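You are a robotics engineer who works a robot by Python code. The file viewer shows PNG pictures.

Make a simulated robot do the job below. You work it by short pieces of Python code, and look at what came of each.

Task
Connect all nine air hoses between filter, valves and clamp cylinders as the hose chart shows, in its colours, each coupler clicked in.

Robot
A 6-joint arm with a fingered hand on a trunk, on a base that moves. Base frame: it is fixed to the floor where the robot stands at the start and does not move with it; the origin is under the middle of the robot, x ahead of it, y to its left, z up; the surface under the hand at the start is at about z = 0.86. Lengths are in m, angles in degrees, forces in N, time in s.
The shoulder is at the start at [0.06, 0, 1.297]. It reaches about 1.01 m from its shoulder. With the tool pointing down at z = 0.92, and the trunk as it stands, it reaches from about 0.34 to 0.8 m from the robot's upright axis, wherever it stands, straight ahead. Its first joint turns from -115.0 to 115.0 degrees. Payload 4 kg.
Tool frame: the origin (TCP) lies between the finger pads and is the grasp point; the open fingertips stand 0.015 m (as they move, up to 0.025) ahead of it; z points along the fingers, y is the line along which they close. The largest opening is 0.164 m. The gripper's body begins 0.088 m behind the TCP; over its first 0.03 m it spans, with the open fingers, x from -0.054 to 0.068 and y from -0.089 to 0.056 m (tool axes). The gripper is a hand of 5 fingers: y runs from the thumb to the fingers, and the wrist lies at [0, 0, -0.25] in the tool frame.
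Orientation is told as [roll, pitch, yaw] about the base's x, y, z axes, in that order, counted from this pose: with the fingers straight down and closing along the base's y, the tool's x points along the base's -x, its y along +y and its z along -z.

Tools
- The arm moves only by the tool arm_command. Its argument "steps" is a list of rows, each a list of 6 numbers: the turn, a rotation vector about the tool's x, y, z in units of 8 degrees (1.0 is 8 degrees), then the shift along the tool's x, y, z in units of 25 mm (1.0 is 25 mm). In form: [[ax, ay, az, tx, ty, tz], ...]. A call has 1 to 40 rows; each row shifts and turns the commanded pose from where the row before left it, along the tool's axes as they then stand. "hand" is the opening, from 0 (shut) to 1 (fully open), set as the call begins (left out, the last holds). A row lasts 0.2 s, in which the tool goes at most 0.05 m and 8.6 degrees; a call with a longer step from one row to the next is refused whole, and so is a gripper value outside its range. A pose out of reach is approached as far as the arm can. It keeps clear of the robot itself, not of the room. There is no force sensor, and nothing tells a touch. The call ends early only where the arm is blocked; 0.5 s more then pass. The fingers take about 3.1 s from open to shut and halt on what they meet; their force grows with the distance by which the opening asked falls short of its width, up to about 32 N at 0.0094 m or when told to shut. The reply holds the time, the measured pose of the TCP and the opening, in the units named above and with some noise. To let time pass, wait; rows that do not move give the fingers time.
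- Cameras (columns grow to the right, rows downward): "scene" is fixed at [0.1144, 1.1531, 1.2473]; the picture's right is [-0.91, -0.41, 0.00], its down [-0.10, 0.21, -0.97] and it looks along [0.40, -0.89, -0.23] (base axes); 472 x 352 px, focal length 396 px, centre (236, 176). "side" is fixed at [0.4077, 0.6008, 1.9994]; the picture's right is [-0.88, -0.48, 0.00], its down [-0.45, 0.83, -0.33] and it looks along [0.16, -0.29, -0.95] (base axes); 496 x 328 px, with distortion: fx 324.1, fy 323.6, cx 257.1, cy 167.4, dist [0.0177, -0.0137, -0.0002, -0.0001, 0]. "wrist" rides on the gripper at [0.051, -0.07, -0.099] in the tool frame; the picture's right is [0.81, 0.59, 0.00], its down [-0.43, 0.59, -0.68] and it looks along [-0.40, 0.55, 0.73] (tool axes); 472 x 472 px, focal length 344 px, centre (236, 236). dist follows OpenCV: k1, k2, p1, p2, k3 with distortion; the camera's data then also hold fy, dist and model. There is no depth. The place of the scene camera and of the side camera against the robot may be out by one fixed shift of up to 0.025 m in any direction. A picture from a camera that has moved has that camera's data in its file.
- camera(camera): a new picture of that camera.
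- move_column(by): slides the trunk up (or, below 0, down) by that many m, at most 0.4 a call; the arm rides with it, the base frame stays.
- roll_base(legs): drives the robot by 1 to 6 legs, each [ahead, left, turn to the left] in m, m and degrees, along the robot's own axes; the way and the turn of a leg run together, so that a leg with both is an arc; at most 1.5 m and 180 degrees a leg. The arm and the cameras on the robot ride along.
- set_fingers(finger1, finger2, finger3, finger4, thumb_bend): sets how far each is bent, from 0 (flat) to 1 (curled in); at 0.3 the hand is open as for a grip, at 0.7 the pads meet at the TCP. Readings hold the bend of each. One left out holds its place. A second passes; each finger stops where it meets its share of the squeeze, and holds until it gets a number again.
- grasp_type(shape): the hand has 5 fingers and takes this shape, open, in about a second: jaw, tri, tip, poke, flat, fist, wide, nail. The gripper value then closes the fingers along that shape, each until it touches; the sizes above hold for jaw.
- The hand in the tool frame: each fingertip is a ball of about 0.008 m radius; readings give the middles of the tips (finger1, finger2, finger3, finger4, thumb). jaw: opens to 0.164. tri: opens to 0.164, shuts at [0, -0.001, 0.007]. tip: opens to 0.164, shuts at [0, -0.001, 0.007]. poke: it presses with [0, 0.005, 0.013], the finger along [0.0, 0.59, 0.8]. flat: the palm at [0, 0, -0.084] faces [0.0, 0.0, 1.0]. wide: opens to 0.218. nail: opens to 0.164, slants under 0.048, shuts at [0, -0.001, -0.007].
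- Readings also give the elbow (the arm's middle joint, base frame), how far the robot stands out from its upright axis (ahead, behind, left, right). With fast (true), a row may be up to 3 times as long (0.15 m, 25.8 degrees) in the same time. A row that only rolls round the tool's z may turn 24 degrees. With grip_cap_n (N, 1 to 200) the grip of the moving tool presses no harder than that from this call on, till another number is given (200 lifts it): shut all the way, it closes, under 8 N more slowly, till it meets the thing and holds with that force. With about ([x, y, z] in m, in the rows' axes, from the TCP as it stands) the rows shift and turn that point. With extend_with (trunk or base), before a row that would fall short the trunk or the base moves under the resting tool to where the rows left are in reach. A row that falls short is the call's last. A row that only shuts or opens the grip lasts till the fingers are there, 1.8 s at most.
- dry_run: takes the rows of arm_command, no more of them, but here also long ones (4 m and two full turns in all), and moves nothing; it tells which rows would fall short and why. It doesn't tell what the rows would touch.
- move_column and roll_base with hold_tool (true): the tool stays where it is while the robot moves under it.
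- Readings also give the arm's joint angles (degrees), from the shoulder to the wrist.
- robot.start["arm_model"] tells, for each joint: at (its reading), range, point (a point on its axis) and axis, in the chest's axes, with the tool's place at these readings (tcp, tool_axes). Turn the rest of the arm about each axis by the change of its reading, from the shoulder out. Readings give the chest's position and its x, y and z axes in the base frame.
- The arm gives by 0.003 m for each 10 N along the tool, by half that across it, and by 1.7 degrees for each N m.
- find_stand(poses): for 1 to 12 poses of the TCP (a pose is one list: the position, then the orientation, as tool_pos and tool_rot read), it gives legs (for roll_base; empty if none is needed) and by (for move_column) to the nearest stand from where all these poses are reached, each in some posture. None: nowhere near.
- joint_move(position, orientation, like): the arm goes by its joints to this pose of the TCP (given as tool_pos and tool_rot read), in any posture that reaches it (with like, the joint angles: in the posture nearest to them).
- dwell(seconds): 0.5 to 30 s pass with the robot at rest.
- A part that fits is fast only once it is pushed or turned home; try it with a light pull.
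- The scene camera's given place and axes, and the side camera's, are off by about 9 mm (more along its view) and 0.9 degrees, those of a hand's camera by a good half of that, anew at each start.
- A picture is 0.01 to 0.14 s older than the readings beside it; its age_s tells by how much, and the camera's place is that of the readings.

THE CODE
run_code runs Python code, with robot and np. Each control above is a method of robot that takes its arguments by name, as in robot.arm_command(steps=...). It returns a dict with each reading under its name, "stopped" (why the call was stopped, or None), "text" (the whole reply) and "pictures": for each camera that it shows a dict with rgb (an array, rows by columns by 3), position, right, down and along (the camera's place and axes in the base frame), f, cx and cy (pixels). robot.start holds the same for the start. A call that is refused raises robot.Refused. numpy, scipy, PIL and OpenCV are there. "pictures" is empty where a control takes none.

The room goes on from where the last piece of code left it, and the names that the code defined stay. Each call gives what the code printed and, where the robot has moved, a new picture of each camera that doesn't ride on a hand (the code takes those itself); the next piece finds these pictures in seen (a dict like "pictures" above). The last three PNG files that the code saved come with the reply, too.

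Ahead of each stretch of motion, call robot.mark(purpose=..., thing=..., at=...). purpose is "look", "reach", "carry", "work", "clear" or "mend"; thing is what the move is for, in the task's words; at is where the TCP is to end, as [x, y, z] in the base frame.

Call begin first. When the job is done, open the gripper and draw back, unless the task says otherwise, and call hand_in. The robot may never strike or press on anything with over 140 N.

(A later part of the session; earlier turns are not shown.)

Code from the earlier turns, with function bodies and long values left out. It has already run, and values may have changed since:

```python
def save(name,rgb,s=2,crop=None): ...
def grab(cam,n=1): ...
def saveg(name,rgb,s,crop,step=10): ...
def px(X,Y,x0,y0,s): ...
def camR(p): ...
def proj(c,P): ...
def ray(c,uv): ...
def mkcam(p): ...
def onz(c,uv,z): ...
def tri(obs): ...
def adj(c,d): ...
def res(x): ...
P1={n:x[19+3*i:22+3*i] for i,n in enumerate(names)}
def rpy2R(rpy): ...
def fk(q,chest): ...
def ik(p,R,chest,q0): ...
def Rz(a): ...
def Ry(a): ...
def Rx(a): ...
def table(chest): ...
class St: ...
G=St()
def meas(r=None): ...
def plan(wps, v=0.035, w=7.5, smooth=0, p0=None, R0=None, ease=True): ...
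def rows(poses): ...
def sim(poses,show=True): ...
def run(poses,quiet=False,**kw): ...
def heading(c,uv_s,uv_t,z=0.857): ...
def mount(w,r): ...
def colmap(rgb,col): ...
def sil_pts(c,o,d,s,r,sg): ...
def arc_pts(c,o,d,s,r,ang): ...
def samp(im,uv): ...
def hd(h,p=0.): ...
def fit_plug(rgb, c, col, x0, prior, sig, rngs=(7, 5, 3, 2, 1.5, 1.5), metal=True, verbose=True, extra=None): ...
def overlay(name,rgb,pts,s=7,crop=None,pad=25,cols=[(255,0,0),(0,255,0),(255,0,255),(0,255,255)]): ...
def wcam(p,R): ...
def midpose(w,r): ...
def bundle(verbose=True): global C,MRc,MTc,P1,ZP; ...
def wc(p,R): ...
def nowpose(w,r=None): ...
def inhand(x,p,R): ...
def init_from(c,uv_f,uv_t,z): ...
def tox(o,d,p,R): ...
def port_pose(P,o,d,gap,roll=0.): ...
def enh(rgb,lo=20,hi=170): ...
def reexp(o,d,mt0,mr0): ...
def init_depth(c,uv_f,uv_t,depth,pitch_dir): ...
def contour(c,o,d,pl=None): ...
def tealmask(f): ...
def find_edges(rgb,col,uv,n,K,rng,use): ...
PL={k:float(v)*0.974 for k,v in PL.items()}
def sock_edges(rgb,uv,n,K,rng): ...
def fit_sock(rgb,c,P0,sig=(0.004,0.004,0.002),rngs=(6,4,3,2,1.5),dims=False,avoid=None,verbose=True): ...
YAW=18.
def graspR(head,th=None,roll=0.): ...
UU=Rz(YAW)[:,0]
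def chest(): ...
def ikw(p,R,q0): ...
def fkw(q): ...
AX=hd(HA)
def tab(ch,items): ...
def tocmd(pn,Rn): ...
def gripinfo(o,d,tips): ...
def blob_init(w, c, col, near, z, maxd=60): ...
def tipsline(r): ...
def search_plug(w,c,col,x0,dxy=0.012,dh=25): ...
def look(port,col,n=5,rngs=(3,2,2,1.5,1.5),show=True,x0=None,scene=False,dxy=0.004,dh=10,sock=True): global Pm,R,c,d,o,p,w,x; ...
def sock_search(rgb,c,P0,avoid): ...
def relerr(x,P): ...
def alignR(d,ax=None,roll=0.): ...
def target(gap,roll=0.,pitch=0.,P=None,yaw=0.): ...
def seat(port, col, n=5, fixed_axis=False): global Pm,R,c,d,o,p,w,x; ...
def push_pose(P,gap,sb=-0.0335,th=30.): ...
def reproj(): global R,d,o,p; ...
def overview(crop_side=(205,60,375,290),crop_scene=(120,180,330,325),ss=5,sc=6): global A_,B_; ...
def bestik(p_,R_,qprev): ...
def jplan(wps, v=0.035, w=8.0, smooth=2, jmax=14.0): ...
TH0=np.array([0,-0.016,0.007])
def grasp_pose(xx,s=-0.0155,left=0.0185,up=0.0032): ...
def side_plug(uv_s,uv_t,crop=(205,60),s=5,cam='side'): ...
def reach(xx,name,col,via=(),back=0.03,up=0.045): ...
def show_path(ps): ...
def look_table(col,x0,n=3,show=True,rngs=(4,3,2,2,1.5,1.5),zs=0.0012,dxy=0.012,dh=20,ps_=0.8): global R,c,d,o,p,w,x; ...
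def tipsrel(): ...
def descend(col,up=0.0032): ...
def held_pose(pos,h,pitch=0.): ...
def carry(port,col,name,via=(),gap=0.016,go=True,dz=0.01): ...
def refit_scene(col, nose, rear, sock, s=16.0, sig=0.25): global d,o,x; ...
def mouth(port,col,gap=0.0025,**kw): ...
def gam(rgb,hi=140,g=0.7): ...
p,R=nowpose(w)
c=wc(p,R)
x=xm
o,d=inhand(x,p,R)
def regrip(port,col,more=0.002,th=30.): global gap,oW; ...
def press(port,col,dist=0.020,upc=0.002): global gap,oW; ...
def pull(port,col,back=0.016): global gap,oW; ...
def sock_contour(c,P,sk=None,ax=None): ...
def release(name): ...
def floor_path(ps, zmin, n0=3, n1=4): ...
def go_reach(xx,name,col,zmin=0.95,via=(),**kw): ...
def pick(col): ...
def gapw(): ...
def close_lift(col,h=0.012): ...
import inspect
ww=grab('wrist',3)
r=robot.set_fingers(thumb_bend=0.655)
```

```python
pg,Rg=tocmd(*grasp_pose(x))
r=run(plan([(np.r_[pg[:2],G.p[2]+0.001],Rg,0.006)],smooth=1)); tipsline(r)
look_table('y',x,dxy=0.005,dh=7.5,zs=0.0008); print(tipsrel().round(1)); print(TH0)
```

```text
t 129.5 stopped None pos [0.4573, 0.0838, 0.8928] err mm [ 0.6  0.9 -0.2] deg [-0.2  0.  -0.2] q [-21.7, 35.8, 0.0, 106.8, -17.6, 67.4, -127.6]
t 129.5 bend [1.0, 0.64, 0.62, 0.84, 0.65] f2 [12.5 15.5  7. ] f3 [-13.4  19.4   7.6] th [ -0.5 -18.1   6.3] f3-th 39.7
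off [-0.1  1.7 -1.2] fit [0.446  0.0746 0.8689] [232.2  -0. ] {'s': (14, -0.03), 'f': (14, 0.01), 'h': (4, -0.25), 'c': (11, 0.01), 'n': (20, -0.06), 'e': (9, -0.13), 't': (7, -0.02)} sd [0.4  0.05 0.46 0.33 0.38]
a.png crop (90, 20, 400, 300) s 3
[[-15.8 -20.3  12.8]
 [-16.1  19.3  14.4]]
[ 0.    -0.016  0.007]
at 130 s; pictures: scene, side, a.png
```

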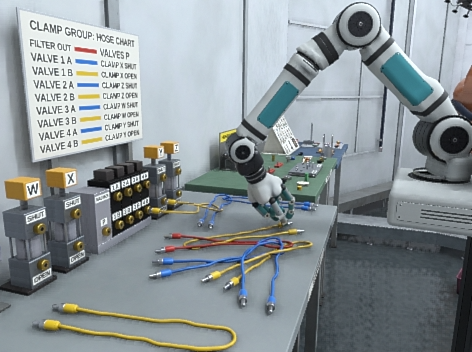

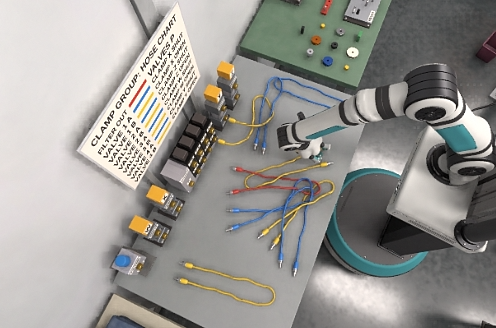

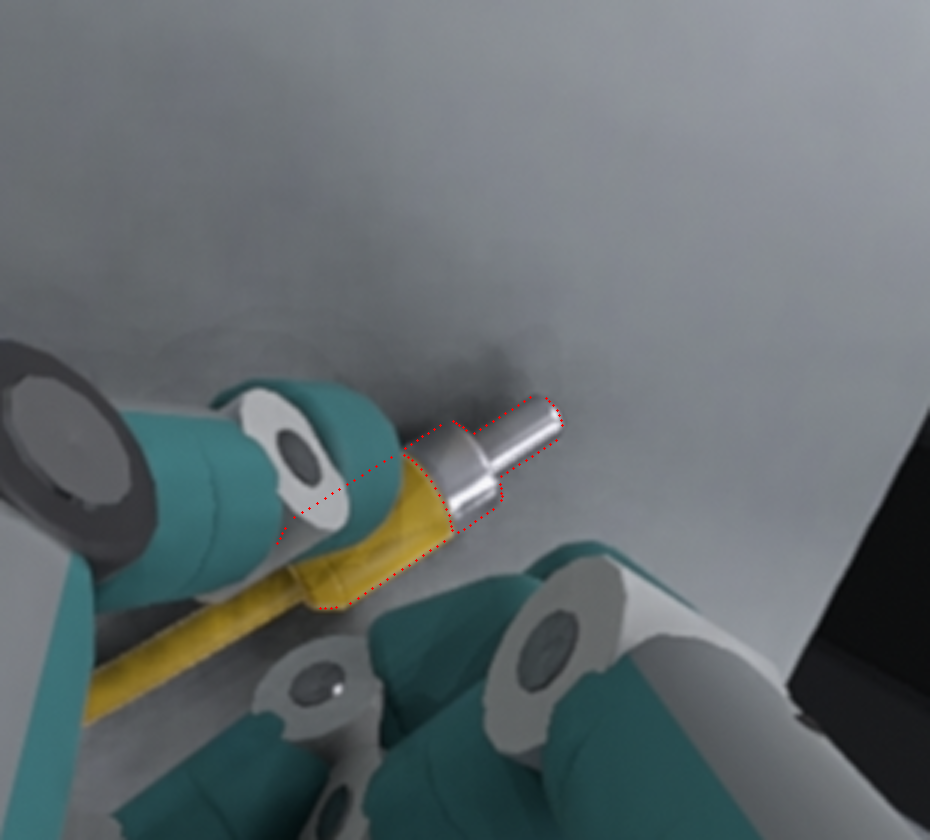

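```python
def descend2(col,up=0.0030,left=0.0183):
    th_=np.array(G.last['fingertips'][4]); h=x[3]; Rg=graspR(h); lf=np.cross([0,0,1.],hd(h))
    pn=x[:3]-0.0155*hd(h)+left*lf+[0,0,up]-Rg@th_
    pg,Rg=tocmd(pn,Rg); pg=pg+[0,0,-0.0004]
    wps=[(pg,Rg,0.005)]
    if G.p[2]-pg[2]>0.016: wps=[(pg+[0,0,0.010]-hd(h)*0.002,Rg,0.014)]+wps
    r=run(plan(wps,smooth=1))
    look_table(col,x,dxy=0.005,dh=7.5,zs=0.0008); t=tipsrel(); print('f3',t[0].round(1),'th',t[1].round(1)); return t
robot.mark(purpose='reach',thing='yellow hose coupler for Z OPEN',at=[float(G.p[0]),float(G.p[1]),0.880])
t=descend2('y')
if abs(t[1][1]-18.3)<2.5 and abs(t[1][0]+15.5)<2.5 and t[1][2]<4.2:
    r=robot.set_fingers(finger3=0.71); G.last=r; tipsline(r)
    ww=grab('wrist',2); save('b.png',ww['rgb'],3,(90,20,400,300))
```

```text
t 130.7 stopped None pos [0.4551, 0.0839, 0.8806] err mm [-0.4  0.9 -0.7] deg [-0.3 -0.   0.1] q [-21.8, 37.2, 0.0, 106.6, -17.7, 66.3, -127.1]
off [-0.1  1.5 -0.7] fit [0.4454 0.0735 0.8691] [2.322e+02 2.000e-01] {'s': (10, -0.09), 'f': (15, -0.0), 'h': (3, -0.05), 'c': (11, 0.03), 'n': (20, -0.07), 'e': (9, 0.07), 't': (7, 0.08)} sd [0.34 0.04 0.38 0.31 0.36]
a.png crop (90, 20, 400, 300) s 3
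f3 [-16.3 -21.4   1.3] th [-16.7  18.3   2.8]
t 132.0 bend [1.0, 0.64, 0.7, 0.84, 0.69] f2 [12.5 15.5  7. ] f3 [-4.   7.3  7.4] th [ -0.6 -15.9   4.5] f3-th 23.6
at 132 s; pictures: scene, side, a.png, b.png
```

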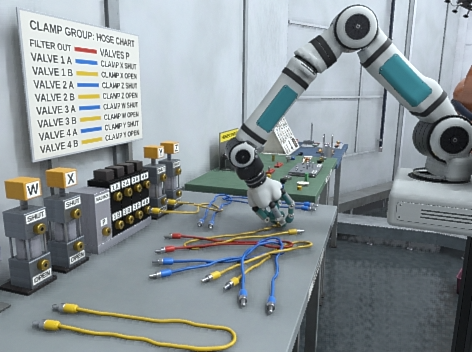

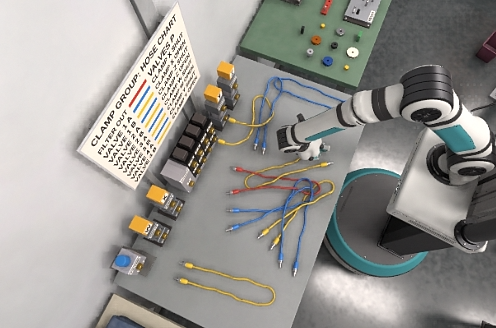

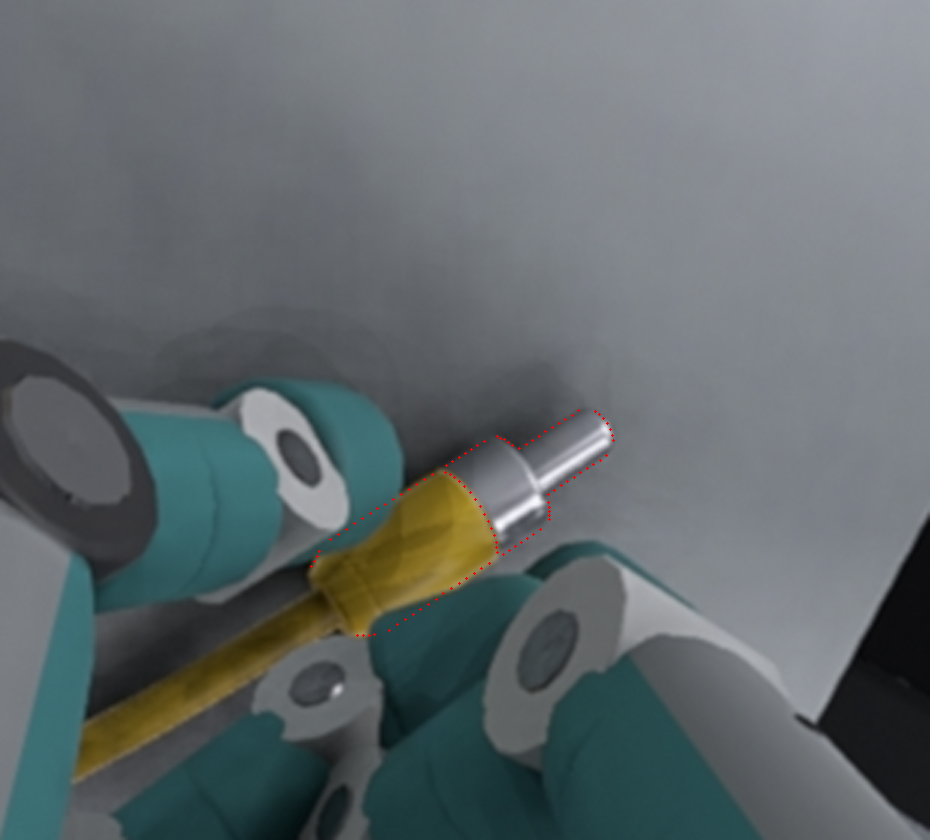

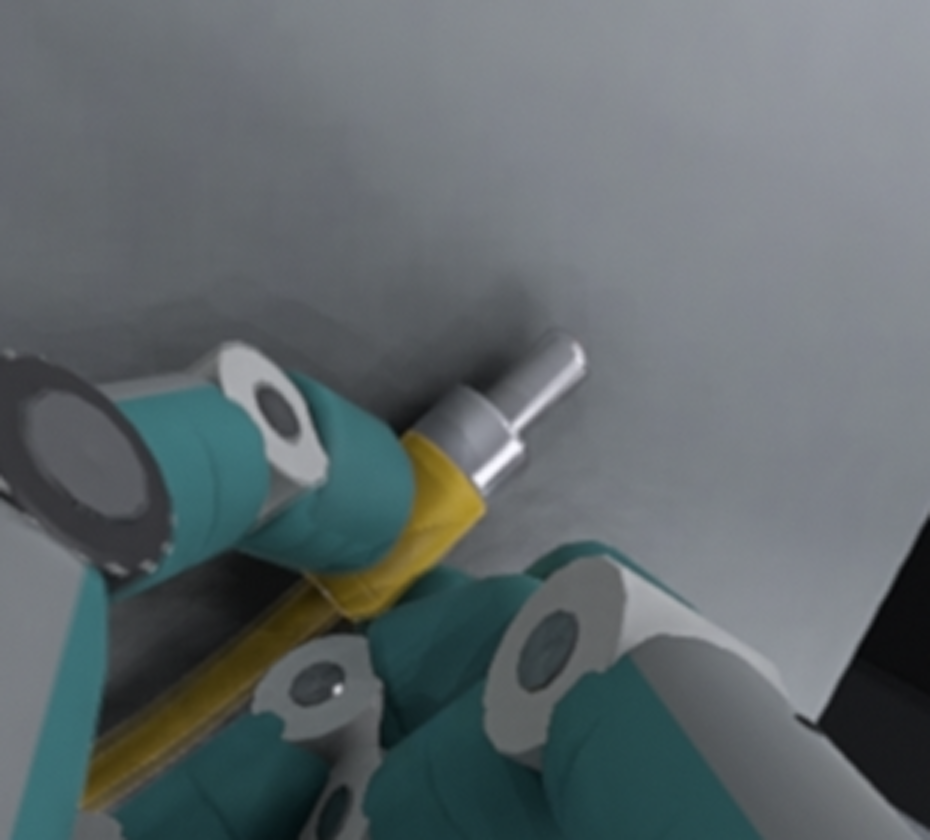

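```python
def lift(col,name,port,h=0.012):
    robot.mark(purpose='carry',thing=name,at=[float(v) for v in P1[port]-AX*0.03+[0,0,0.01]])
    r=run([(G.p,G.R),(G.p+[0,0,0.001],G.R),(G.p+[0,0,h*0.45],G.R),(G.p+[0,0,h],G.R)],quiet=True); tipsline(r)
    o0=np.array([0.0075,-0.0025,0.0155]); d0=Rz(YAW-13)@np.array([np.cos(0.52),0,np.sin(0.52)])
    ww=grab('wrist',1); pp,RR=nowpose(ww)
    look(None,col,x0=tox(o0,d0,pp,RR),dxy=0.007,dh=20)
lift('y','yellow hose coupler to Z OPEN','ZO')
```

```text
t 133.4 bend [1.0, 0.64, 0.72, 0.84, 0.69] f2 [12.5 15.5  7. ] f3 [-1.7  5.9  5.1] th [ -0.3 -15.8   2.9] f3-th 21.9
fit [0.4524 0.0682 0.8813] [-112.7    1.7] {'s': (9, -0.04), 'f': (15, -0.03), 'h': (2, -0.02), 'c': (12, -0.04), 'n': (19, 0.08), 'e': (5, 0.04), 't': (7, 0.06)} sd [0.43 0.04 0.48 0.47 0.51]
inhand [ 8.4 -4.6 17.3] tilt 31.3 yaw 14.8
f2 s -1.4 left -18.1 up 14.0 (22.9); f3 s -14.7 left -9.6 up 7.1 (12.0); th s -14.8 left 12.2 up 6.2 (13.7);
at 133 s; pictures: scene, side, a.png
```

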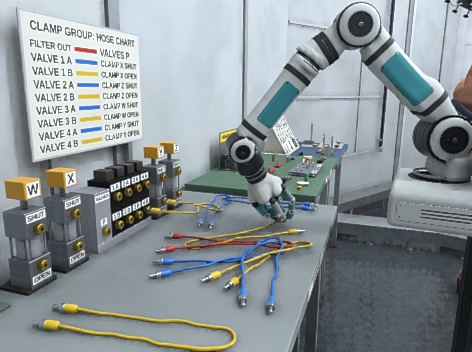

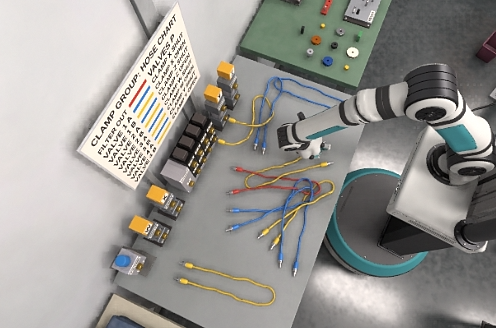

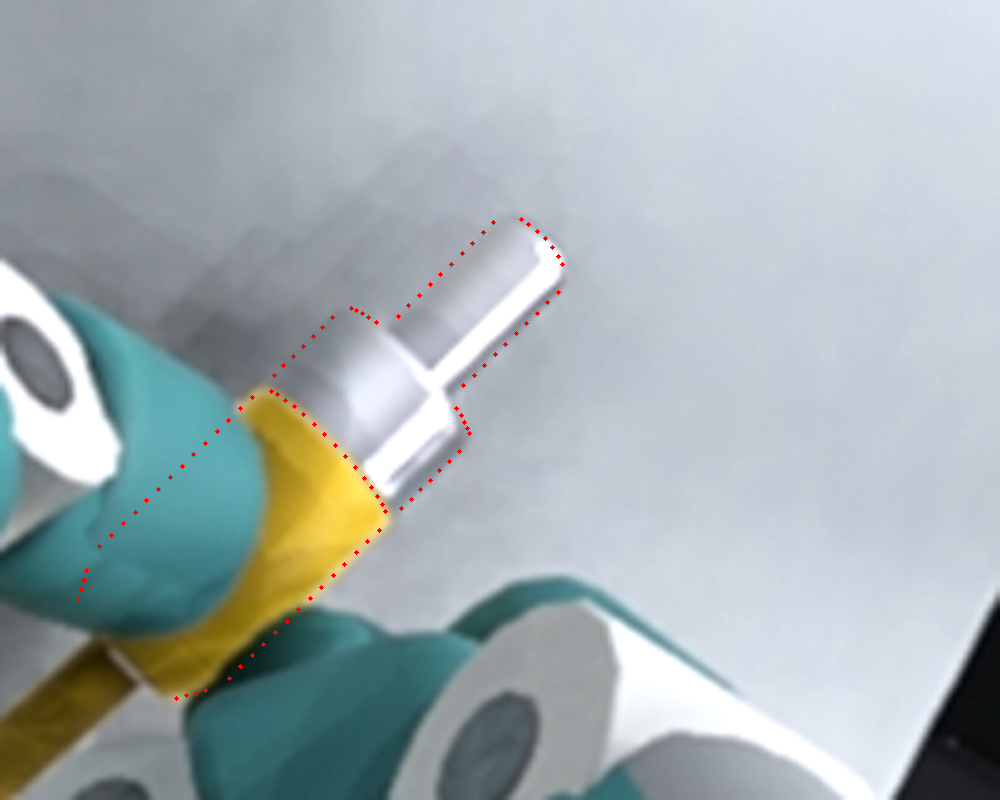

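```python
robot.mark(purpose='mend',thing='yellow hose coupler to Z OPEN (seat it deeper in the pinch)',at=[float(v) for v in G.p-[0,0,0.016]])
r=run(plan([(G.p-[0,0,0.010],G.R,0.006),(G.p-[0,0,0.0165],G.R,0.003)],smooth=1)); tipsline(r)
x0=tox(o,d,*meas()); x0[2]=ZP; x0[4]=0
look(None,'y',x0=x0,dxy=0.005,dh=15)
```

```text
t 134.6 stopped None pos [0.4577, 0.0841, 0.8779] err mm [2.2 1.1 1.1] deg [-0.4 -0.1  0. ] q [-21.7, 37.5, 0.0, 106.5, -17.8, 66.0, -127.0]
t 134.6 bend [1.0, 0.64, 0.72, 0.84, 0.7] f2 [12.5 15.5  7. ] f3 [0.9 6.4 4.1] th [ -0.3 -15.8   2.9] f3-th 22.3
fit [0.4549 0.0679 0.8696] [-112.2   -0.8] {'s': (8, -0.16), 'f': (15, -0.02), 'h': (1, 0.22), 'c': (13, -0.1), 'n': (18, -0.03), 'e': (9, -0.03), 't': (7, 0.08)} sd [0.38 0.04 0.45 0.41 0.48]
inhand [ 9.7 -5.7 15. ] tilt 34.0 yaw 15.3
f2 s -2.0 left -19.4 up 11.8 (22.7); f3 s -13.3 left -11.1 up 6.5 (12.8); th s -14.9 left 10.8 up 3.0 (11.2);
at 135 s; pictures: scene, side, a.png
```

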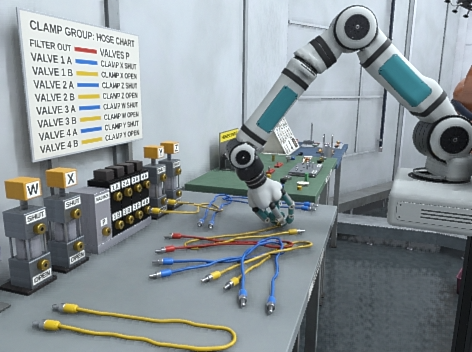

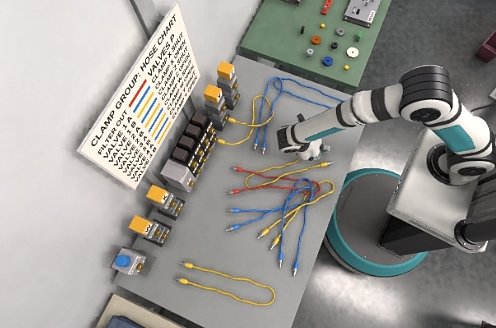

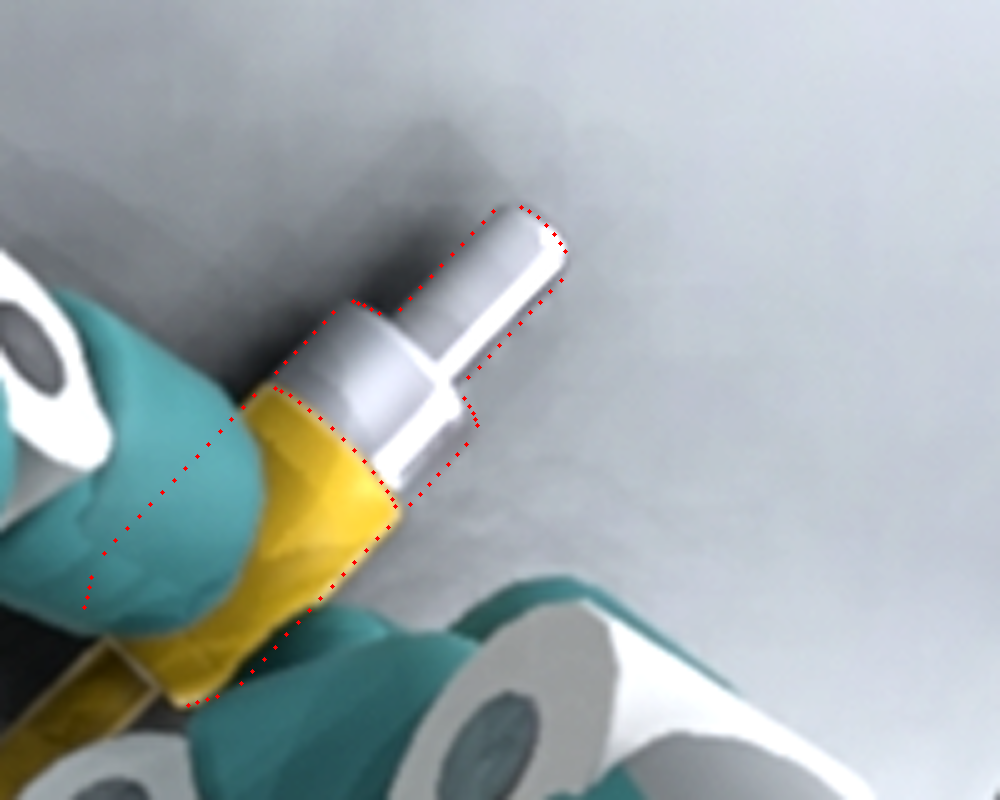

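```python
robot.mark(purpose='carry',thing='yellow hose coupler to Z OPEN',at=[float(v) for v in P1['ZO']-AX*0.03+[0,0,0.01]])
r=run(plan([(G.p+[0,0,0.022],G.R,0.007)],smooth=1)); tipsline(r)
look(None,'y',dxy=0.005,dh=15)
ps=carry('ZO','y','yellow hose coupler to Z OPEN',via=[([0.47,0.06,0.93],215),([0.56,0.04,0.95],120),([0.67,0.04,0.95],40)],go=False)
```

```text
t 136.0 stopped None pos [0.4551, 0.0837, 0.8966] err mm [-0.4  0.7 -2.2] deg [-0.1  0.1  0.2] q [-21.6, 35.0, 0.0, 107.0, -17.2, 67.9, -128.1]
t 136.0 bend [1.0, 0.64, 0.71, 0.84, 0.66] f2 [12.5 15.5  7. ] f3 [-4.5  4.7  6.2] th [  0.  -10.8  -1.3] f3-th 17.8
fit [0.4565 0.0723 0.8909] [-115.3    6. ] {'s': (0, None), 'f': (3, 0.11), 'h': (0, None), 'c': (6, 0.01), 'n': (1, -0.1), 'e': (3, -0.18), 't': (0, None)} sd [1.56 0.21 2.17 2.63 3.42]
inhand [ 6.4 -7.   9.5] tilt 26.8 yaw 12.1
f2 s 5.9 left -21.2 up 8.0 (22.7); f3 s -10.4 left -12.6 up -0.1 (12.6); th s -10.8 left 4.0 up 6.4 (7.5); 
rows 36 qmin [ -21.   27.   88.  -16.   22. -127.] qmax [  7.  42. 107.  32.  71.  95.]  zmin 0.901 zmax 0.955
[[ 4.56000e-01  8.20000e-02  9.01000e-01 -1.29494e+02]
 [ 4.69000e-01  7.40000e-02  9.27000e-01 -1.50497e+02]
 [ 4.85000e-01  7.00000e-02  9.36000e-01 -1.74188e+02]
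 [ 5.06000e-01  6.60000e-02  9.38000e-01  1.62399e+02]
 [ 5.31000e-01  5.70000e-02  9.44000e-01  1.38929e+02]
 [ 5.61000e-01  4.10000e-02  9.53000e-01  1.15127e+02]
 [ 5.92000e-01  3.70000e-02  9.50000e-01  9.11220e+01]
 [ 6.22000e-01  3.70000e-02  9.47000e-01  6.75450e+01]
 [ 6.50000e-01  3.30000e-02  9.51000e-01  4.37810e+01]
 [ 6.77000e-01  2.80000e-02  9.49000e-01  2.17720e+01]
 [ 7.13000e-01  3.00000e-02  9.34000e-01  4.59600e+00]
 [ 7.56000e-01  3.80000e-02  9.24000e-01 -6.87700e+00]]
at 136 s; pictures: scene, side, a.png
```

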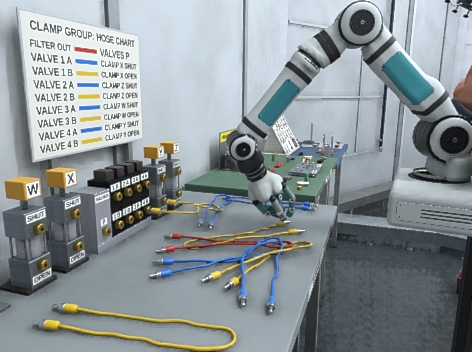

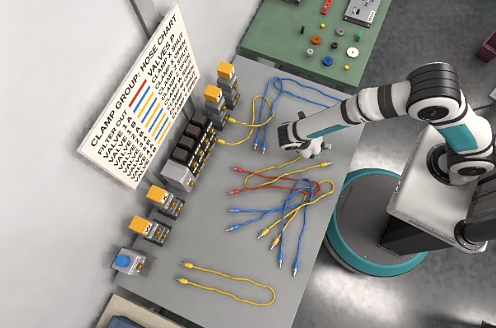

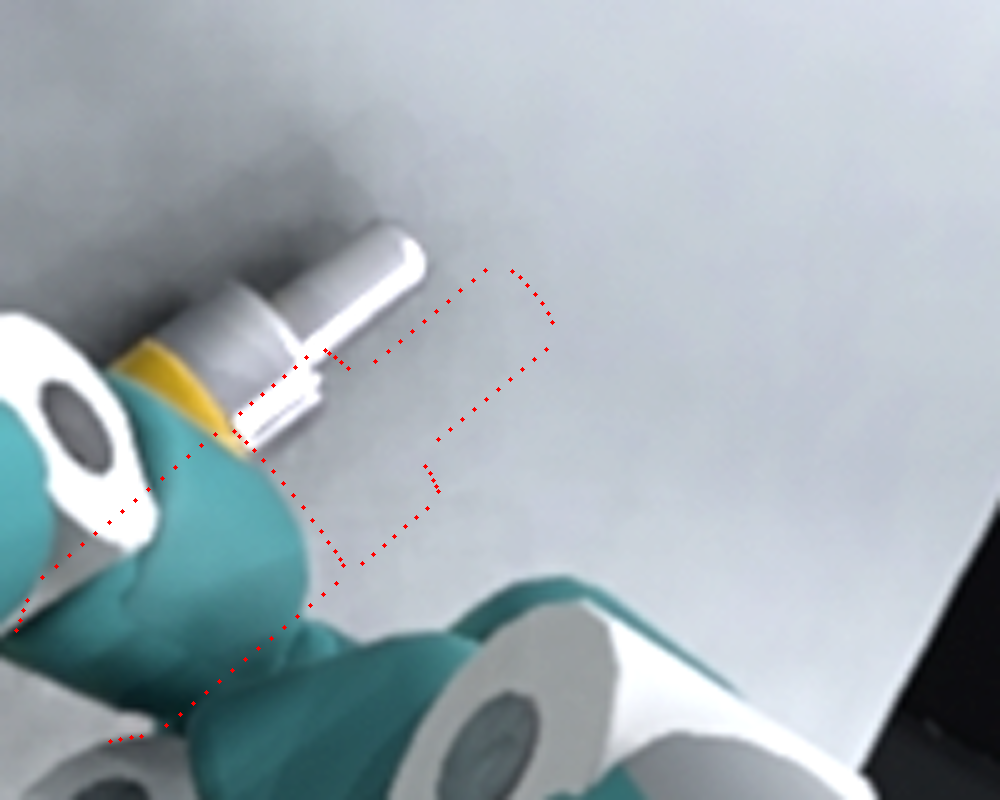

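```python
for i,l in enumerate(G.log):
    t=np.array(l[4])*1e3
    print(i,np.round(l[2],3),'f2',t[1].round(1),'f3',t[2].round(1),'th',t[4].round(1),'gap %.1f'%np.linalg.norm(t[2]-t[4]))
```

```text
0 [ 0.503 -0.023  0.92 ] f2 [10.7 15.   5.3] f3 [-10.9  14.8   7.3] th [ -0.4 -36.6   6.8] gap 52.5
1 [ 0.485 -0.034  0.888] f2 [10.7 15.   5.3] f3 [-10.9  14.8   7.3] th [ -0.4 -36.6   6.8] gap 52.5
2 [ 0.475 -0.041  0.88 ] f2 [10.7 15.   5.3] f3 [-9.1 14.6  6.6] th [  0.4 -36.8   5.1] gap 52.3
3 [ 0.476 -0.04   0.903] f2 [6.9 7.4 7.7] f3 [-6.3  5.5  4.9] th [  0.2 -15.4   9.5] gap 22.4
4 [0.744 0.229 0.923] f2 [6.9 7.4 7.7] f3 [-6.1  7.4  6.2] th [ -0.4 -13.7   9.2] gap 22.1
5 [0.757 0.234 0.926] f2 [6.9 7.4 7.7] f3 [-3.8  1.4  2.7] th [  0.  -10.3   6.8] gap 13.0
6 [0.717 0.221 0.916] f2 [12.6 15.8  6.8] f3 [-13.9  20.1   5.9] th [ -0.1 -26.6   7.1] gap 48.7
7 [0.72  0.244 0.879] f2 [12.6 15.8  6.8] f3 [-12.5  18.7   6.4] th [ -0.1 -24.5   5.2] gap 45.0
8 [0.72  0.244 0.879] f2 [10.9 15.2  6.5] f3 [-11.2  16.    6.8] th [ -0.5 -20.3   6.2] gap 37.8
9 [0.72  0.246 0.901] f2 [10.9 15.2  6.5] f3 [-11.2  16.    6.8] th [  0.5 -21.3   6.8] gap 39.1
10 [0.72  0.247 0.88 ] f2 [10.9 15.2  6.5] f3 [-11.2  16.    6.8] th [ -0.7 -18.9   7.5] gap 36.5
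11 [0.719 0.246 0.878] f2 [ 8.9 15.6  7.3] f3 [-5.3 16.7 11.2] th [-0.1 -4.9  3. ] gap 23.7
12 [0.719 0.248 0.88 ] f2 [12.  15.7  7.4] f3 [-10.2  16.9   8.5] th [ -0.3 -23.8   7.2] gap 41.9
13 [0.722 0.25  0.88 ] f2 [12.  15.7  7.4] f3 [-10.2  16.9   8.5] th [  0.4 -22.6   5.6] gap 41.0
14 [0.722 0.249 0.903] f2 [12.  15.7  7.4] f3 [-11.2  12.1   9. ] th [-0.6 -6.3  2.6] gap 22.2
15 [0.724 0.249 0.883] f2 [12.  15.7  7.4] f3 [-12.6  19.    7. ] th [ -0.1 -23.3   6. ] gap 44.1
16 [0.723 0.249 0.887] f2 [12.  15.7  7.4] f3 [-7.5 11.8  6.9] th [ 0.  -9.4  6. ] gap 22.5
17 [0.723 0.249 0.888] f2 [12.  15.7  7.4] f3 [-5.7  7.9  7.6] th [-0.8 -7.6  5. ] gap 16.5
18 [0.72  0.247 0.88 ] f2 [12.  15.7  7.4] f3 [-14.9  19.5   7.2] th [  0.2 -15.8   7.9] gap 38.4
19 [0.721 0.248 0.89 ] f2 [12.  15.7  7.4] f3 [-4.1  9.2  6.5] th [  0.3 -14.5   4.9] gap 24.2
20 [0.743 0.239 0.921] f2 [12.  15.7  7.4] f3 [-5.7 10.5  7.8] th [ -0.3 -12.2   3.1] gap 23.8
21 [0.756 0.241 0.92 ] f2 [12.  15.7  7.4] f3 [-5.7 10.5  7.8] th [ -0.1 -12.5   2.5] gap 24.3
22 [0.766 0.243 0.919] f2 [12.  15.7  7.4] f3 [-5.7 10.5  7.8] th [ -0.4 -11.8   3. ] gap 23.4
23 [0.777 0.242 0.92 ] f2 [12.  15.7  7.4] f3 [-5.5  9.6  7.9] th [ -0.5 -14.8   2.4] gap 25.5
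24 [0.75  0.239 0.917] f2 [12.  15.7  7.4] f3 [-12.9  17.3   7.4] th [  0.7 -23.    6.1] gap 42.6
25 [0.747 0.24  0.917] f2 [12.  15.7  7.4] f3 [-12.9  17.3   7.4] th [  0.7 -23.    6.1] gap 42.6
26 [0.749 0.239 0.916] f2 [12.  15.7  7.4] f3 [-6.8  7.3  6.5] th [ -0.4 -10.5   7.1] gap 18.9
27 [0.754 0.24  0.914] f2 [11.9 17.   6.9] f3 [-6.9  8.6  7.6] th [ 0.  -9.8  5.9] gap 19.7
28 [0.757 0.24  0.917] f2 [12.4 14.6  6. ] f3 [-8.3  5.4  6.4] th [ -0.2 -10.8   6.2] gap 18.1
29 [0.759 0.244 0.916] f2 [12.8 19.2  8.2] f3 [-7.1  9.8  8.3] th [-0.3 -5.   4.1] gap 16.8
30 [0.754 0.24  0.917] f2 [10.4 14.5  5.8] f3 [-1.   7.7  5.4] th [  0.3 -10.6   5.8] gap 18.4
31 [ 0.501 -0.001  0.913] f2 [11.5 16.6  6.4] f3 [-14.5  18.9   7.4] th [  0.2 -15.9   7.1] gap 37.8
32 [0.479 0.005 0.88 ] f2 [11.5 16.6  6.4] f3 [-14.5  18.9   7.4] th [  0.2 -15.9   7.1] gap 37.8
33 [0.479 0.004 0.89 ] f2 [11.5 16.6  6.4] f3 [-4.7  7.4  6.7] th [  0.  -16.3   5.1] gap 24.2
34 [0.752 0.143 0.922] f2 [12.7 17.9  5.7] f3 [-1.7 14.3  8.6] th [ 0.5 -9.9  0.4] gap 25.6
35 [0.763 0.152 0.918] f2 [12.7 17.9  5.7] f3 [-1.7 14.3  8.6] th [-1.  -8.9  0.7] gap 24.5
36 [0.766 0.15  0.916] f2 [12.7 17.9  5.7] f3 [-3.3 14.   9. ] th [-1.  -8.9  0.7] gap 24.5
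37 [0.767 0.151 0.918] f2 [11.8 16.9  6.5] f3 [-3.3 14.   9. ] th [-1.  -8.9  0.7] gap 24.5
38 [0.777 0.151 0.917] f2 [11.8 16.9  6.5] f3 [-2.8 15.1  9.2] th [ 0.2 -9.1 -0.8] gap 26.4
39 [0.777 0.152 0.916] f2 [11.8 16.9  6.5] f3 [-4.5 14.8  8.5] th [-0.3 -8.1 -1.4] gap 25.3
40 [0.761 0.144 0.916] f2 [11.8 16.9  6.5] f3 [-12.6  18.4   6.6] th [  0.  -22.3   7.3] gap 42.6
41 [0.771 0.146 0.916] f2 [12.3 17.4  7.3] f3 [-5.6  6.   6.7] th [  0.  -11.2   5.2] gap 18.2
42 [0.767 0.146 0.917] f2 [12.7 16.9  7.6] f3 [-6.1  9.   7. ] th [ 0.  -8.   6.5] gap 18.1
43 [0.469 0.11  0.912] f2 [12.5 15.5  7. ] f3 [-14.   19.2   7.3] th [  0.  -16.7   6.5] gap 38.5
44 [0.45  0.094 0.879] f2 [12.5 15.5  7. ] f3 [-14.   19.2   7.3] th [  0.  -16.7   6.5] gap 38.5
45 [0.449 0.094 0.891] f2 [12.5 15.5  7. ] f3 [-9.8 12.9  6.8] th [  0.3 -14.6   4.7] gap 29.4
46 [0.449 0.093 0.879] f2 [12.5 15.5  7. ] f3 [-9.8 12.9  6.8] th [  0.3 -14.6   4.7] gap 29.4
47 [0.45  0.093 0.889] f2 [12.5 15.5  7. ] f3 [-4.5  6.2  6.7] th [ 0.  -7.9 -1.4] gap 16.9
48 [0.457 0.084 0.893] f2 [12.5 15.5  7. ] f3 [-13.4  19.4   7.6] th [ -0.5 -18.1   6.3] gap 39.7
49 [0.455 0.084 0.881] f2 [12.5 15.5  7. ] f3 [-13.4  19.4   7.6] th [ -0.5 -18.1   6.3] gap 39.7
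50 [0.456 0.084 0.892] f2 [12.5 15.5  7. ] f3 [-1.7  5.9  5.1] th [ -0.3 -15.8   2.9] gap 21.9
51 [0.458 0.084 0.878] f2 [12.5 15.5  7. ] f3 [0.9 6.4 4.1] th [ -0.3 -15.8   2.9] gap 22.3
52 [0.455 0.084 0.897] f2 [12.5 15.5  7. ] f3 [-4.5  4.7  6.2] th [  0.  -10.8  -1.3] gap 17.8
at 136 s; pictures: none, as the robot has not moved
```

```python
def tipnom(bt,b3):
    return np.array([0,-0.090+(bt-0.3)/0.4*0.082,0.007]), np.array([-0.053+(b3-0.3)/0.4*0.048,0.073-(b3-0.3)/0.4*0.067,0.007])
OPEN=dict(finger3=0.637,thumb_bend=0.642); SHUT=dict(finger3=0.673,thumb_bend=0.675)
for b in (OPEN,SHUT):
    a_,b_=tipnom(b['thumb_bend'],b['finger3']); print((a_*1e3).round(1),(b_*1e3).round(1),np.linalg.norm(a_-b_).round(4),((a_+b_)/2*1e3).round(1),(a_@UU*1e3).round(1),(b_@UU*1e3).round(1))
robot.mark(purpose='mend',thing='yellow hose coupler for Z OPEN',at=[0.458,0.080,0.879])
r=robot.set_fingers(**OPEN); G.last=r; tipsline(r)
look_table('y',np.array([0.455,0.067,ZP,240,0]),dxy=0.012,dh=20); print(tipsrel().round(1)); print(x.round(4))
```

```text
[  0.  -19.9   7. ] [-12.6  16.6   7. ] 0.0385 [-6.3 -1.7  7. ] -6.1 -6.8
[  0.  -13.1   7. ] [-8.2 10.5  7. ] 0.025 [-4.1 -1.3  7. ] -4.1 -4.6
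t 137.3 bend [1.0, 0.64, 0.63, 0.84, 0.65] f2 [12.5 15.5  7. ] f3 [-12.6  17.7   6. ] th [ -0.5 -18.    6.3] f3-th 37.7
off [-0.7  1.2 -2.1] fit [0.4668 0.0785 0.8677] [253.4   0. ] {'s': (0, None), 'f': (0, None), 'h': (3, 0.09), 'c': (5, 0.3), 'n': (10, 0.09), 'e': (3, 0.15), 't': (2, 0.04)} sd [0.54 0.19 0.77 0.7  0.77]
a.png crop (90, 20, 400, 300) s 3
[[-11.5 -31.7  20.5]
 [  2.4   3.3  20.4]]
[4.668000e-01 7.850000e-02 8.677000e-01 2.534161e+02 3.300000e-02]
at 137 s; pictures: scene, side, a.png
```

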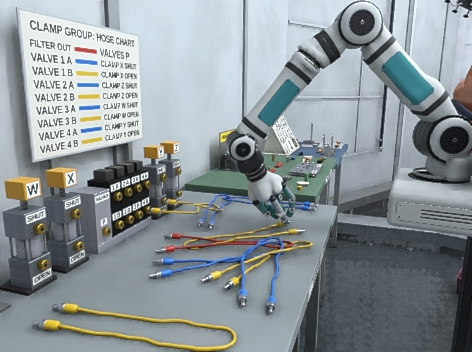

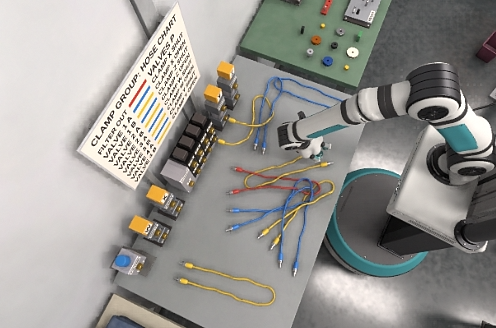

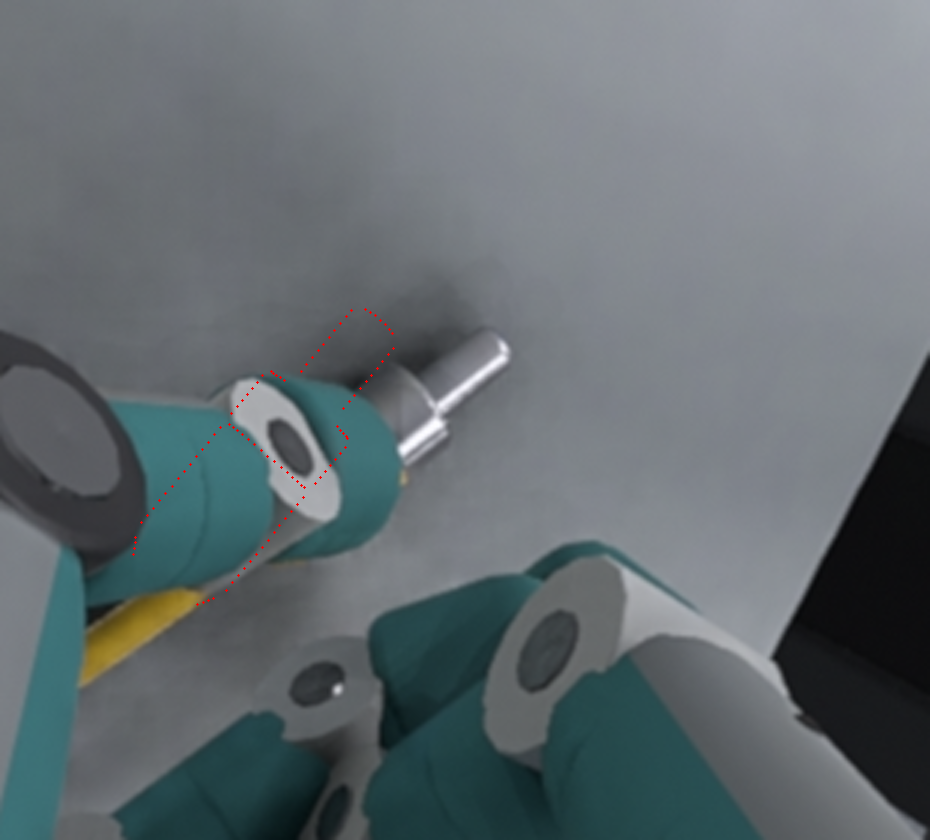

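```python
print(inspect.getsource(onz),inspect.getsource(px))
def manual_x(uv_tip,uv_back,crop=(90,20),s=3):
    a=np.ravel(onz(c,px(*uv_tip,*crop,s),ZP)); b=np.ravel(onz(c,px(*uv_back,*crop,s),ZP)); h=np.degrees(np.arctan2(*(a-b)[[1,0]]))%360
    return np.r_[a-PL['s_tip']*hd(h),h,0]
x0=manual_x((499,342),(415,405)); print(x0)
look_table('y',x0,dxy=0.0,dh=0); print(tipsrel().round(1)); print(x.round(4))
```

```text
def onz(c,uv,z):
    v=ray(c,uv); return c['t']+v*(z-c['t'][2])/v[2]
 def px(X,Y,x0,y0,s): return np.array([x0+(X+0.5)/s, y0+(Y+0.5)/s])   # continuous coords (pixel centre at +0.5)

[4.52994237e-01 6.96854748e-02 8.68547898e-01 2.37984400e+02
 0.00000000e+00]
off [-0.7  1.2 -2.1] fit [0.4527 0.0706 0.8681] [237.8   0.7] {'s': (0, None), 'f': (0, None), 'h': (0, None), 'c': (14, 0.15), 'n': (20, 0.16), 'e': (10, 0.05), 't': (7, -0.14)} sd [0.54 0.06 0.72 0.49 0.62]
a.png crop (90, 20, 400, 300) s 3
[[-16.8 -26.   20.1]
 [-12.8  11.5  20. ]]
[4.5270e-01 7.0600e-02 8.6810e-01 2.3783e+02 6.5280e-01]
at 137 s; pictures: a.png
```

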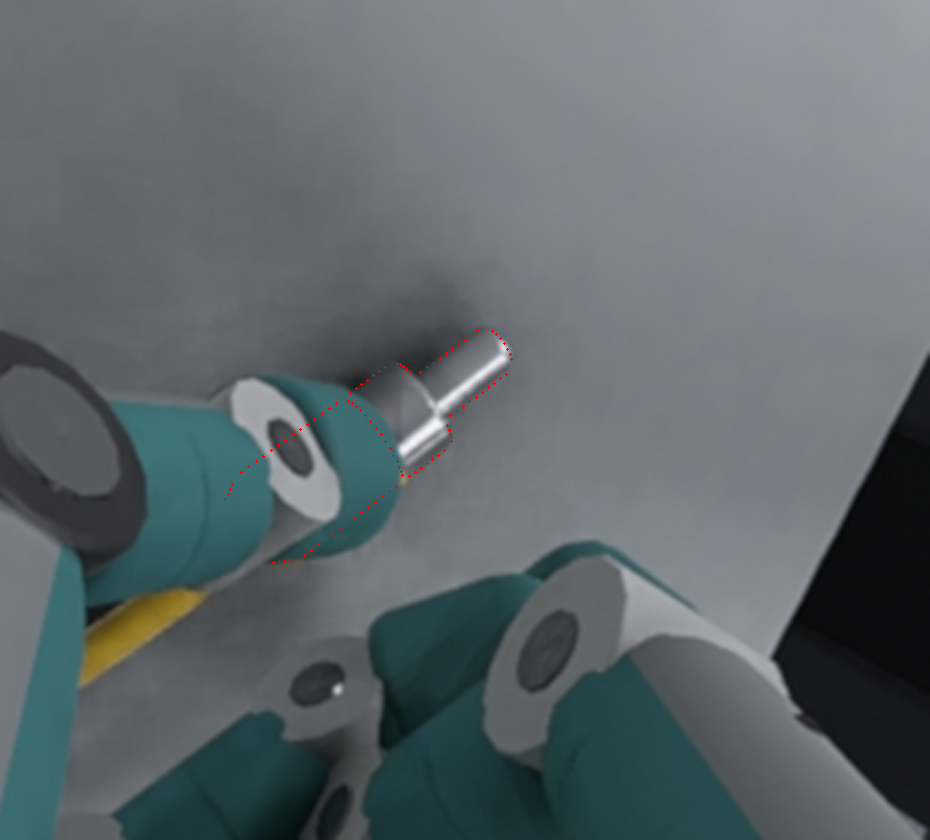

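```python
MID=np.array([-0.0041,-0.0013,0.007])
def grasp_pose(xx,s=-0.014,left=0.0,up=0.0024):
    h=xx[3]; Rg=graspR(h); lf=np.cross([0,0,1.],hd(h))
    return xx[:3]+s*hd(h)+left*lf+[0,0,up]-Rg@MID,Rg
def tipsrel(nom=None):
    up=np.array([0,0,1.]); dd=hd(x[3]); lf=np.cross(up,dd)
    T=np.array(G.last['fingertips'])[[2,4]] if nom is None else np.array(tipnom(nom['thumb_bend'],nom['finger3']))[::-1]
    T=T@R.T+p-x[:3]
    return np.array([[t@dd,t@lf,t@up] for t in T])*1e3
def descend(col):
    xx=x.copy(); xx[2]=0.5*(x[2]+ZP)
    pg,Rg=tocmd(*grasp_pose(xx))
    wps=[(pg,Rg,0.005)]
    if G.p[2]-pg[2]>0.014: wps=[(pg+[0,0,0.013],Rg,0.012)]+wps
    r=run(plan(wps,smooth=1))
    look_table(col,x,dxy=0.004,dh=5,zs=0.0008); t=tipsrel(OPEN); print('nom f3',t[0].round(1),'th',t[1].round(1),'| read',tipsrel().round(1).tolist()); return t
robot.mark(purpose='reach',thing='yellow hose coupler for Z OPEN',at=[float(v) for v in grasp_pose(x)[0]])
t=descend('y')
```

```text
t 138.6 stopped None pos [0.4616, 0.0824, 0.8798] err mm [ 0.6  1.  -1.2] deg [ 0.   0.2 -0.3] q [-22.3, 37.0, 0.0, 107.1, -19.8, 65.1, -129.9]
off [ 0.5  1.8 -1.8] fit [0.452  0.0713 0.8674] [239.3   0.8] {'s': (13, -0.07), 'f': (15, -0.02), 'h': (6, 0.0), 'c': (12, 0.33), 'n': (19, -0.16), 'e': (10, 0.25), 't': (7, -0.14)} sd [0.26 0.04 0.31 0.26 0.37]
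a.png crop (90, 20, 400, 300) s 3
nom f3 [-17.6 -17.5   2.3] th [-15.8  21.    2.6] | read [[-17.9, -18.6, 3.4], [-16.0, 21.2, 2.8]]
at 139 s; pictures: scene, side, a.png
```

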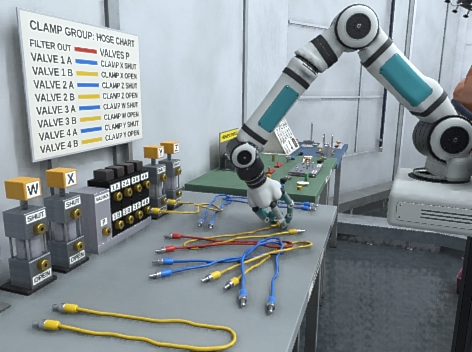

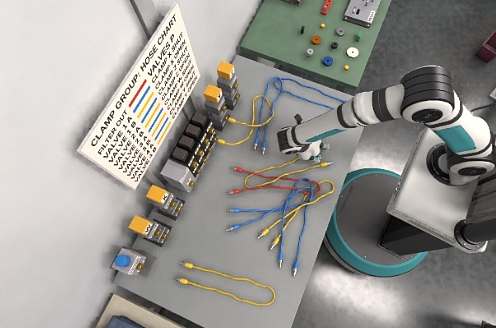

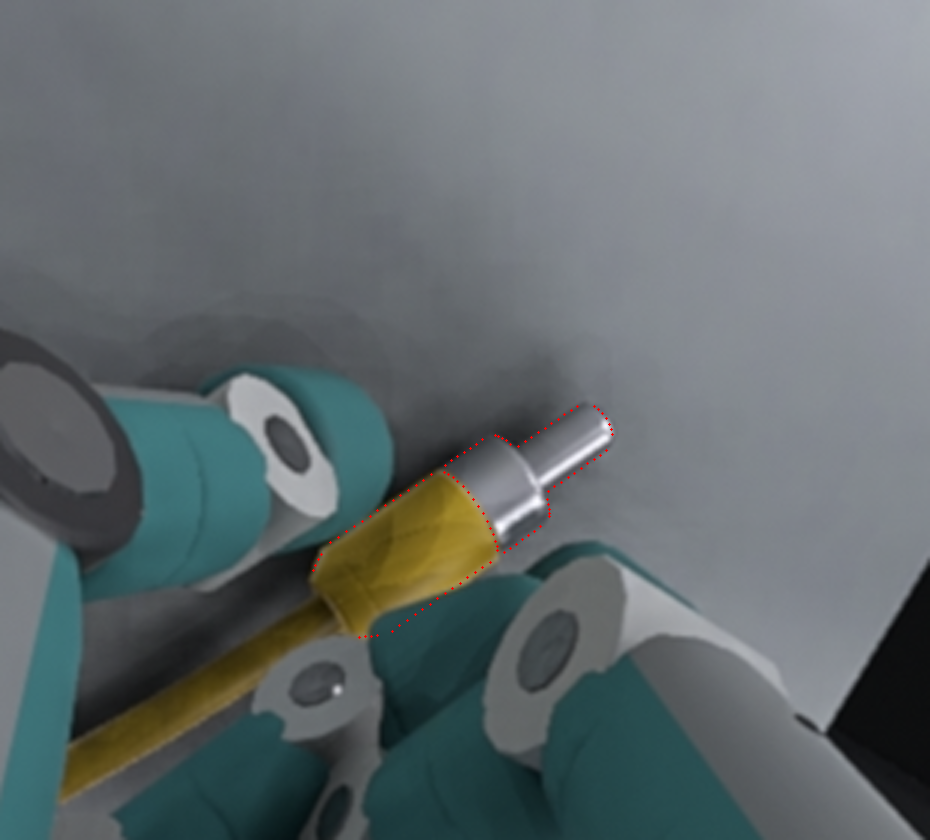

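```python
def correct(col,t,up=0.8,s=-15.5):
    m=t.mean(0); dv=(s-m[0])*hd(x[3])+(0-m[1])*np.cross([0,0,1.],hd(x[3]))+np.array([0,0,up-m[2]])
    print('correct',dv.round(1)); assert np.linalg.norm(dv)<7
    r=run([(G.p+dv*1e-3,G.R)]); look_table(col,x,dxy=0.003,dh=5,zs=0.0008); t=tipsrel(OPEN); print('nom f3',t[0].round(1),'th',t[1].round(1)); return t
t=correct('y',t)
r=robot.set_fingers(**SHUT); G.last=r; tipsline(r)
o0,d0=o.copy(),d.copy()
look(None,'y',dxy=0.004,dh=15)
```

```text
correct [-2.1 -0.2 -1.7]
t 139.4 stopped None pos [0.458, 0.0835, 0.8777] err mm [-0.9  2.3 -1.7] deg [ 0.1  0.2 -0.5] q [-22.4, 36.9, 0.0, 107.5, -19.8, 64.8, -129.7]
off [-0.7  2.3 -1.4] fit [0.4521 0.071  0.8683] [ 2.391e+02 -1.000e-01] {'s': (11, -0.28), 'f': (15, 0.05), 'h': (3, -0.21), 'c': (13, 0.14), 'n': (19, -0.07), 'e': (10, -0.06), 't': (6, 0.14)} sd [0.33 0.04 0.36 0.32 0.35]
a.png crop (90, 20, 400, 300) s 3
nom f3 [-16.4 -20.8   0. ] th [-14.6  17.7   0.3]
t 141.5 bend [1.0, 0.64, 0.68, 0.84, 0.68] f2 [12.5 15.5  7. ] f3 [-8.9 11.   5.5] th [ -0.6 -14.2   6.4] f3-th 26.5
fit [0.4452 0.0692 0.8648] [-102.     8.6] {'s': (1, 0.22), 'f': (12, -0.05), 'h': (0, None), 'c': (12, 0.78), 'n': (12, -0.18), 'e': (8, 0.21), 't': (1, -0.83)} sd [0.95 0.19 1.13 1.16 1.67]
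inhand [ 6.6  6.4 21.1] tilt 23.6 yaw 20.4
f2 s -0.4 left -7.1 up 16.3 (17.8); f3 s -20.5 left -2.2 up 8.9 (9.2); th s -10.8 left 22.5 up 8.2 (24.0);
at 142 s; pictures: scene, side, a.png
```

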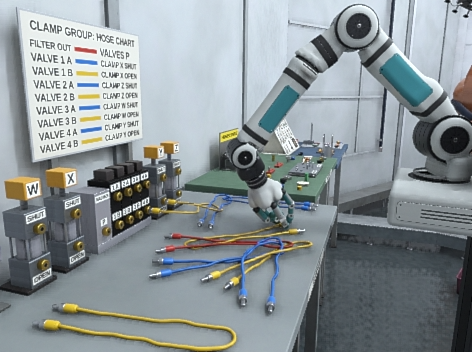

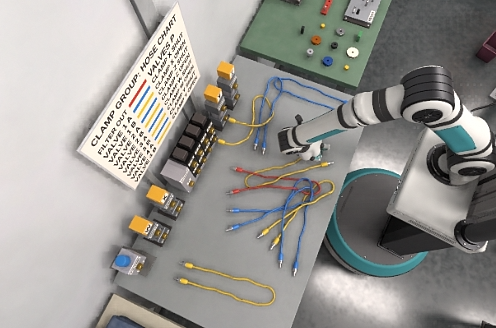

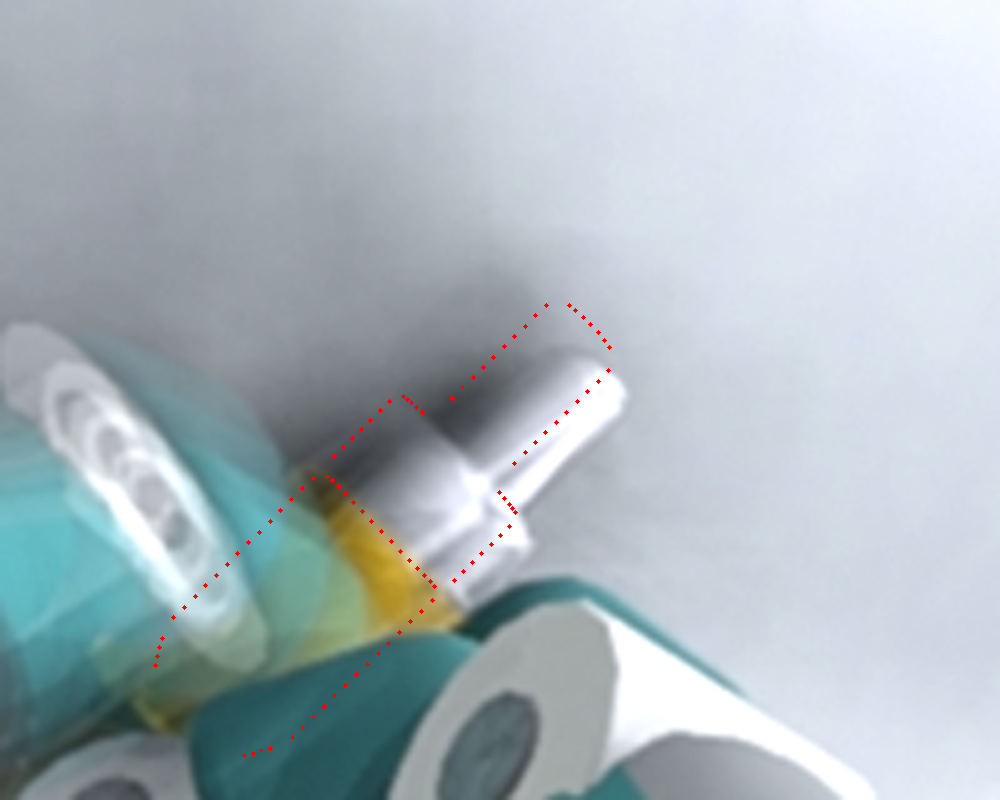

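```python
r=robot.camera(camera='wrist'); print(r['text'][:900]); 
ww=grab('wrist',2); save('b.png',ww['rgb'],3,(90,20,400,300))
```

```text
taken
at 145 s; pictures: b.png
```

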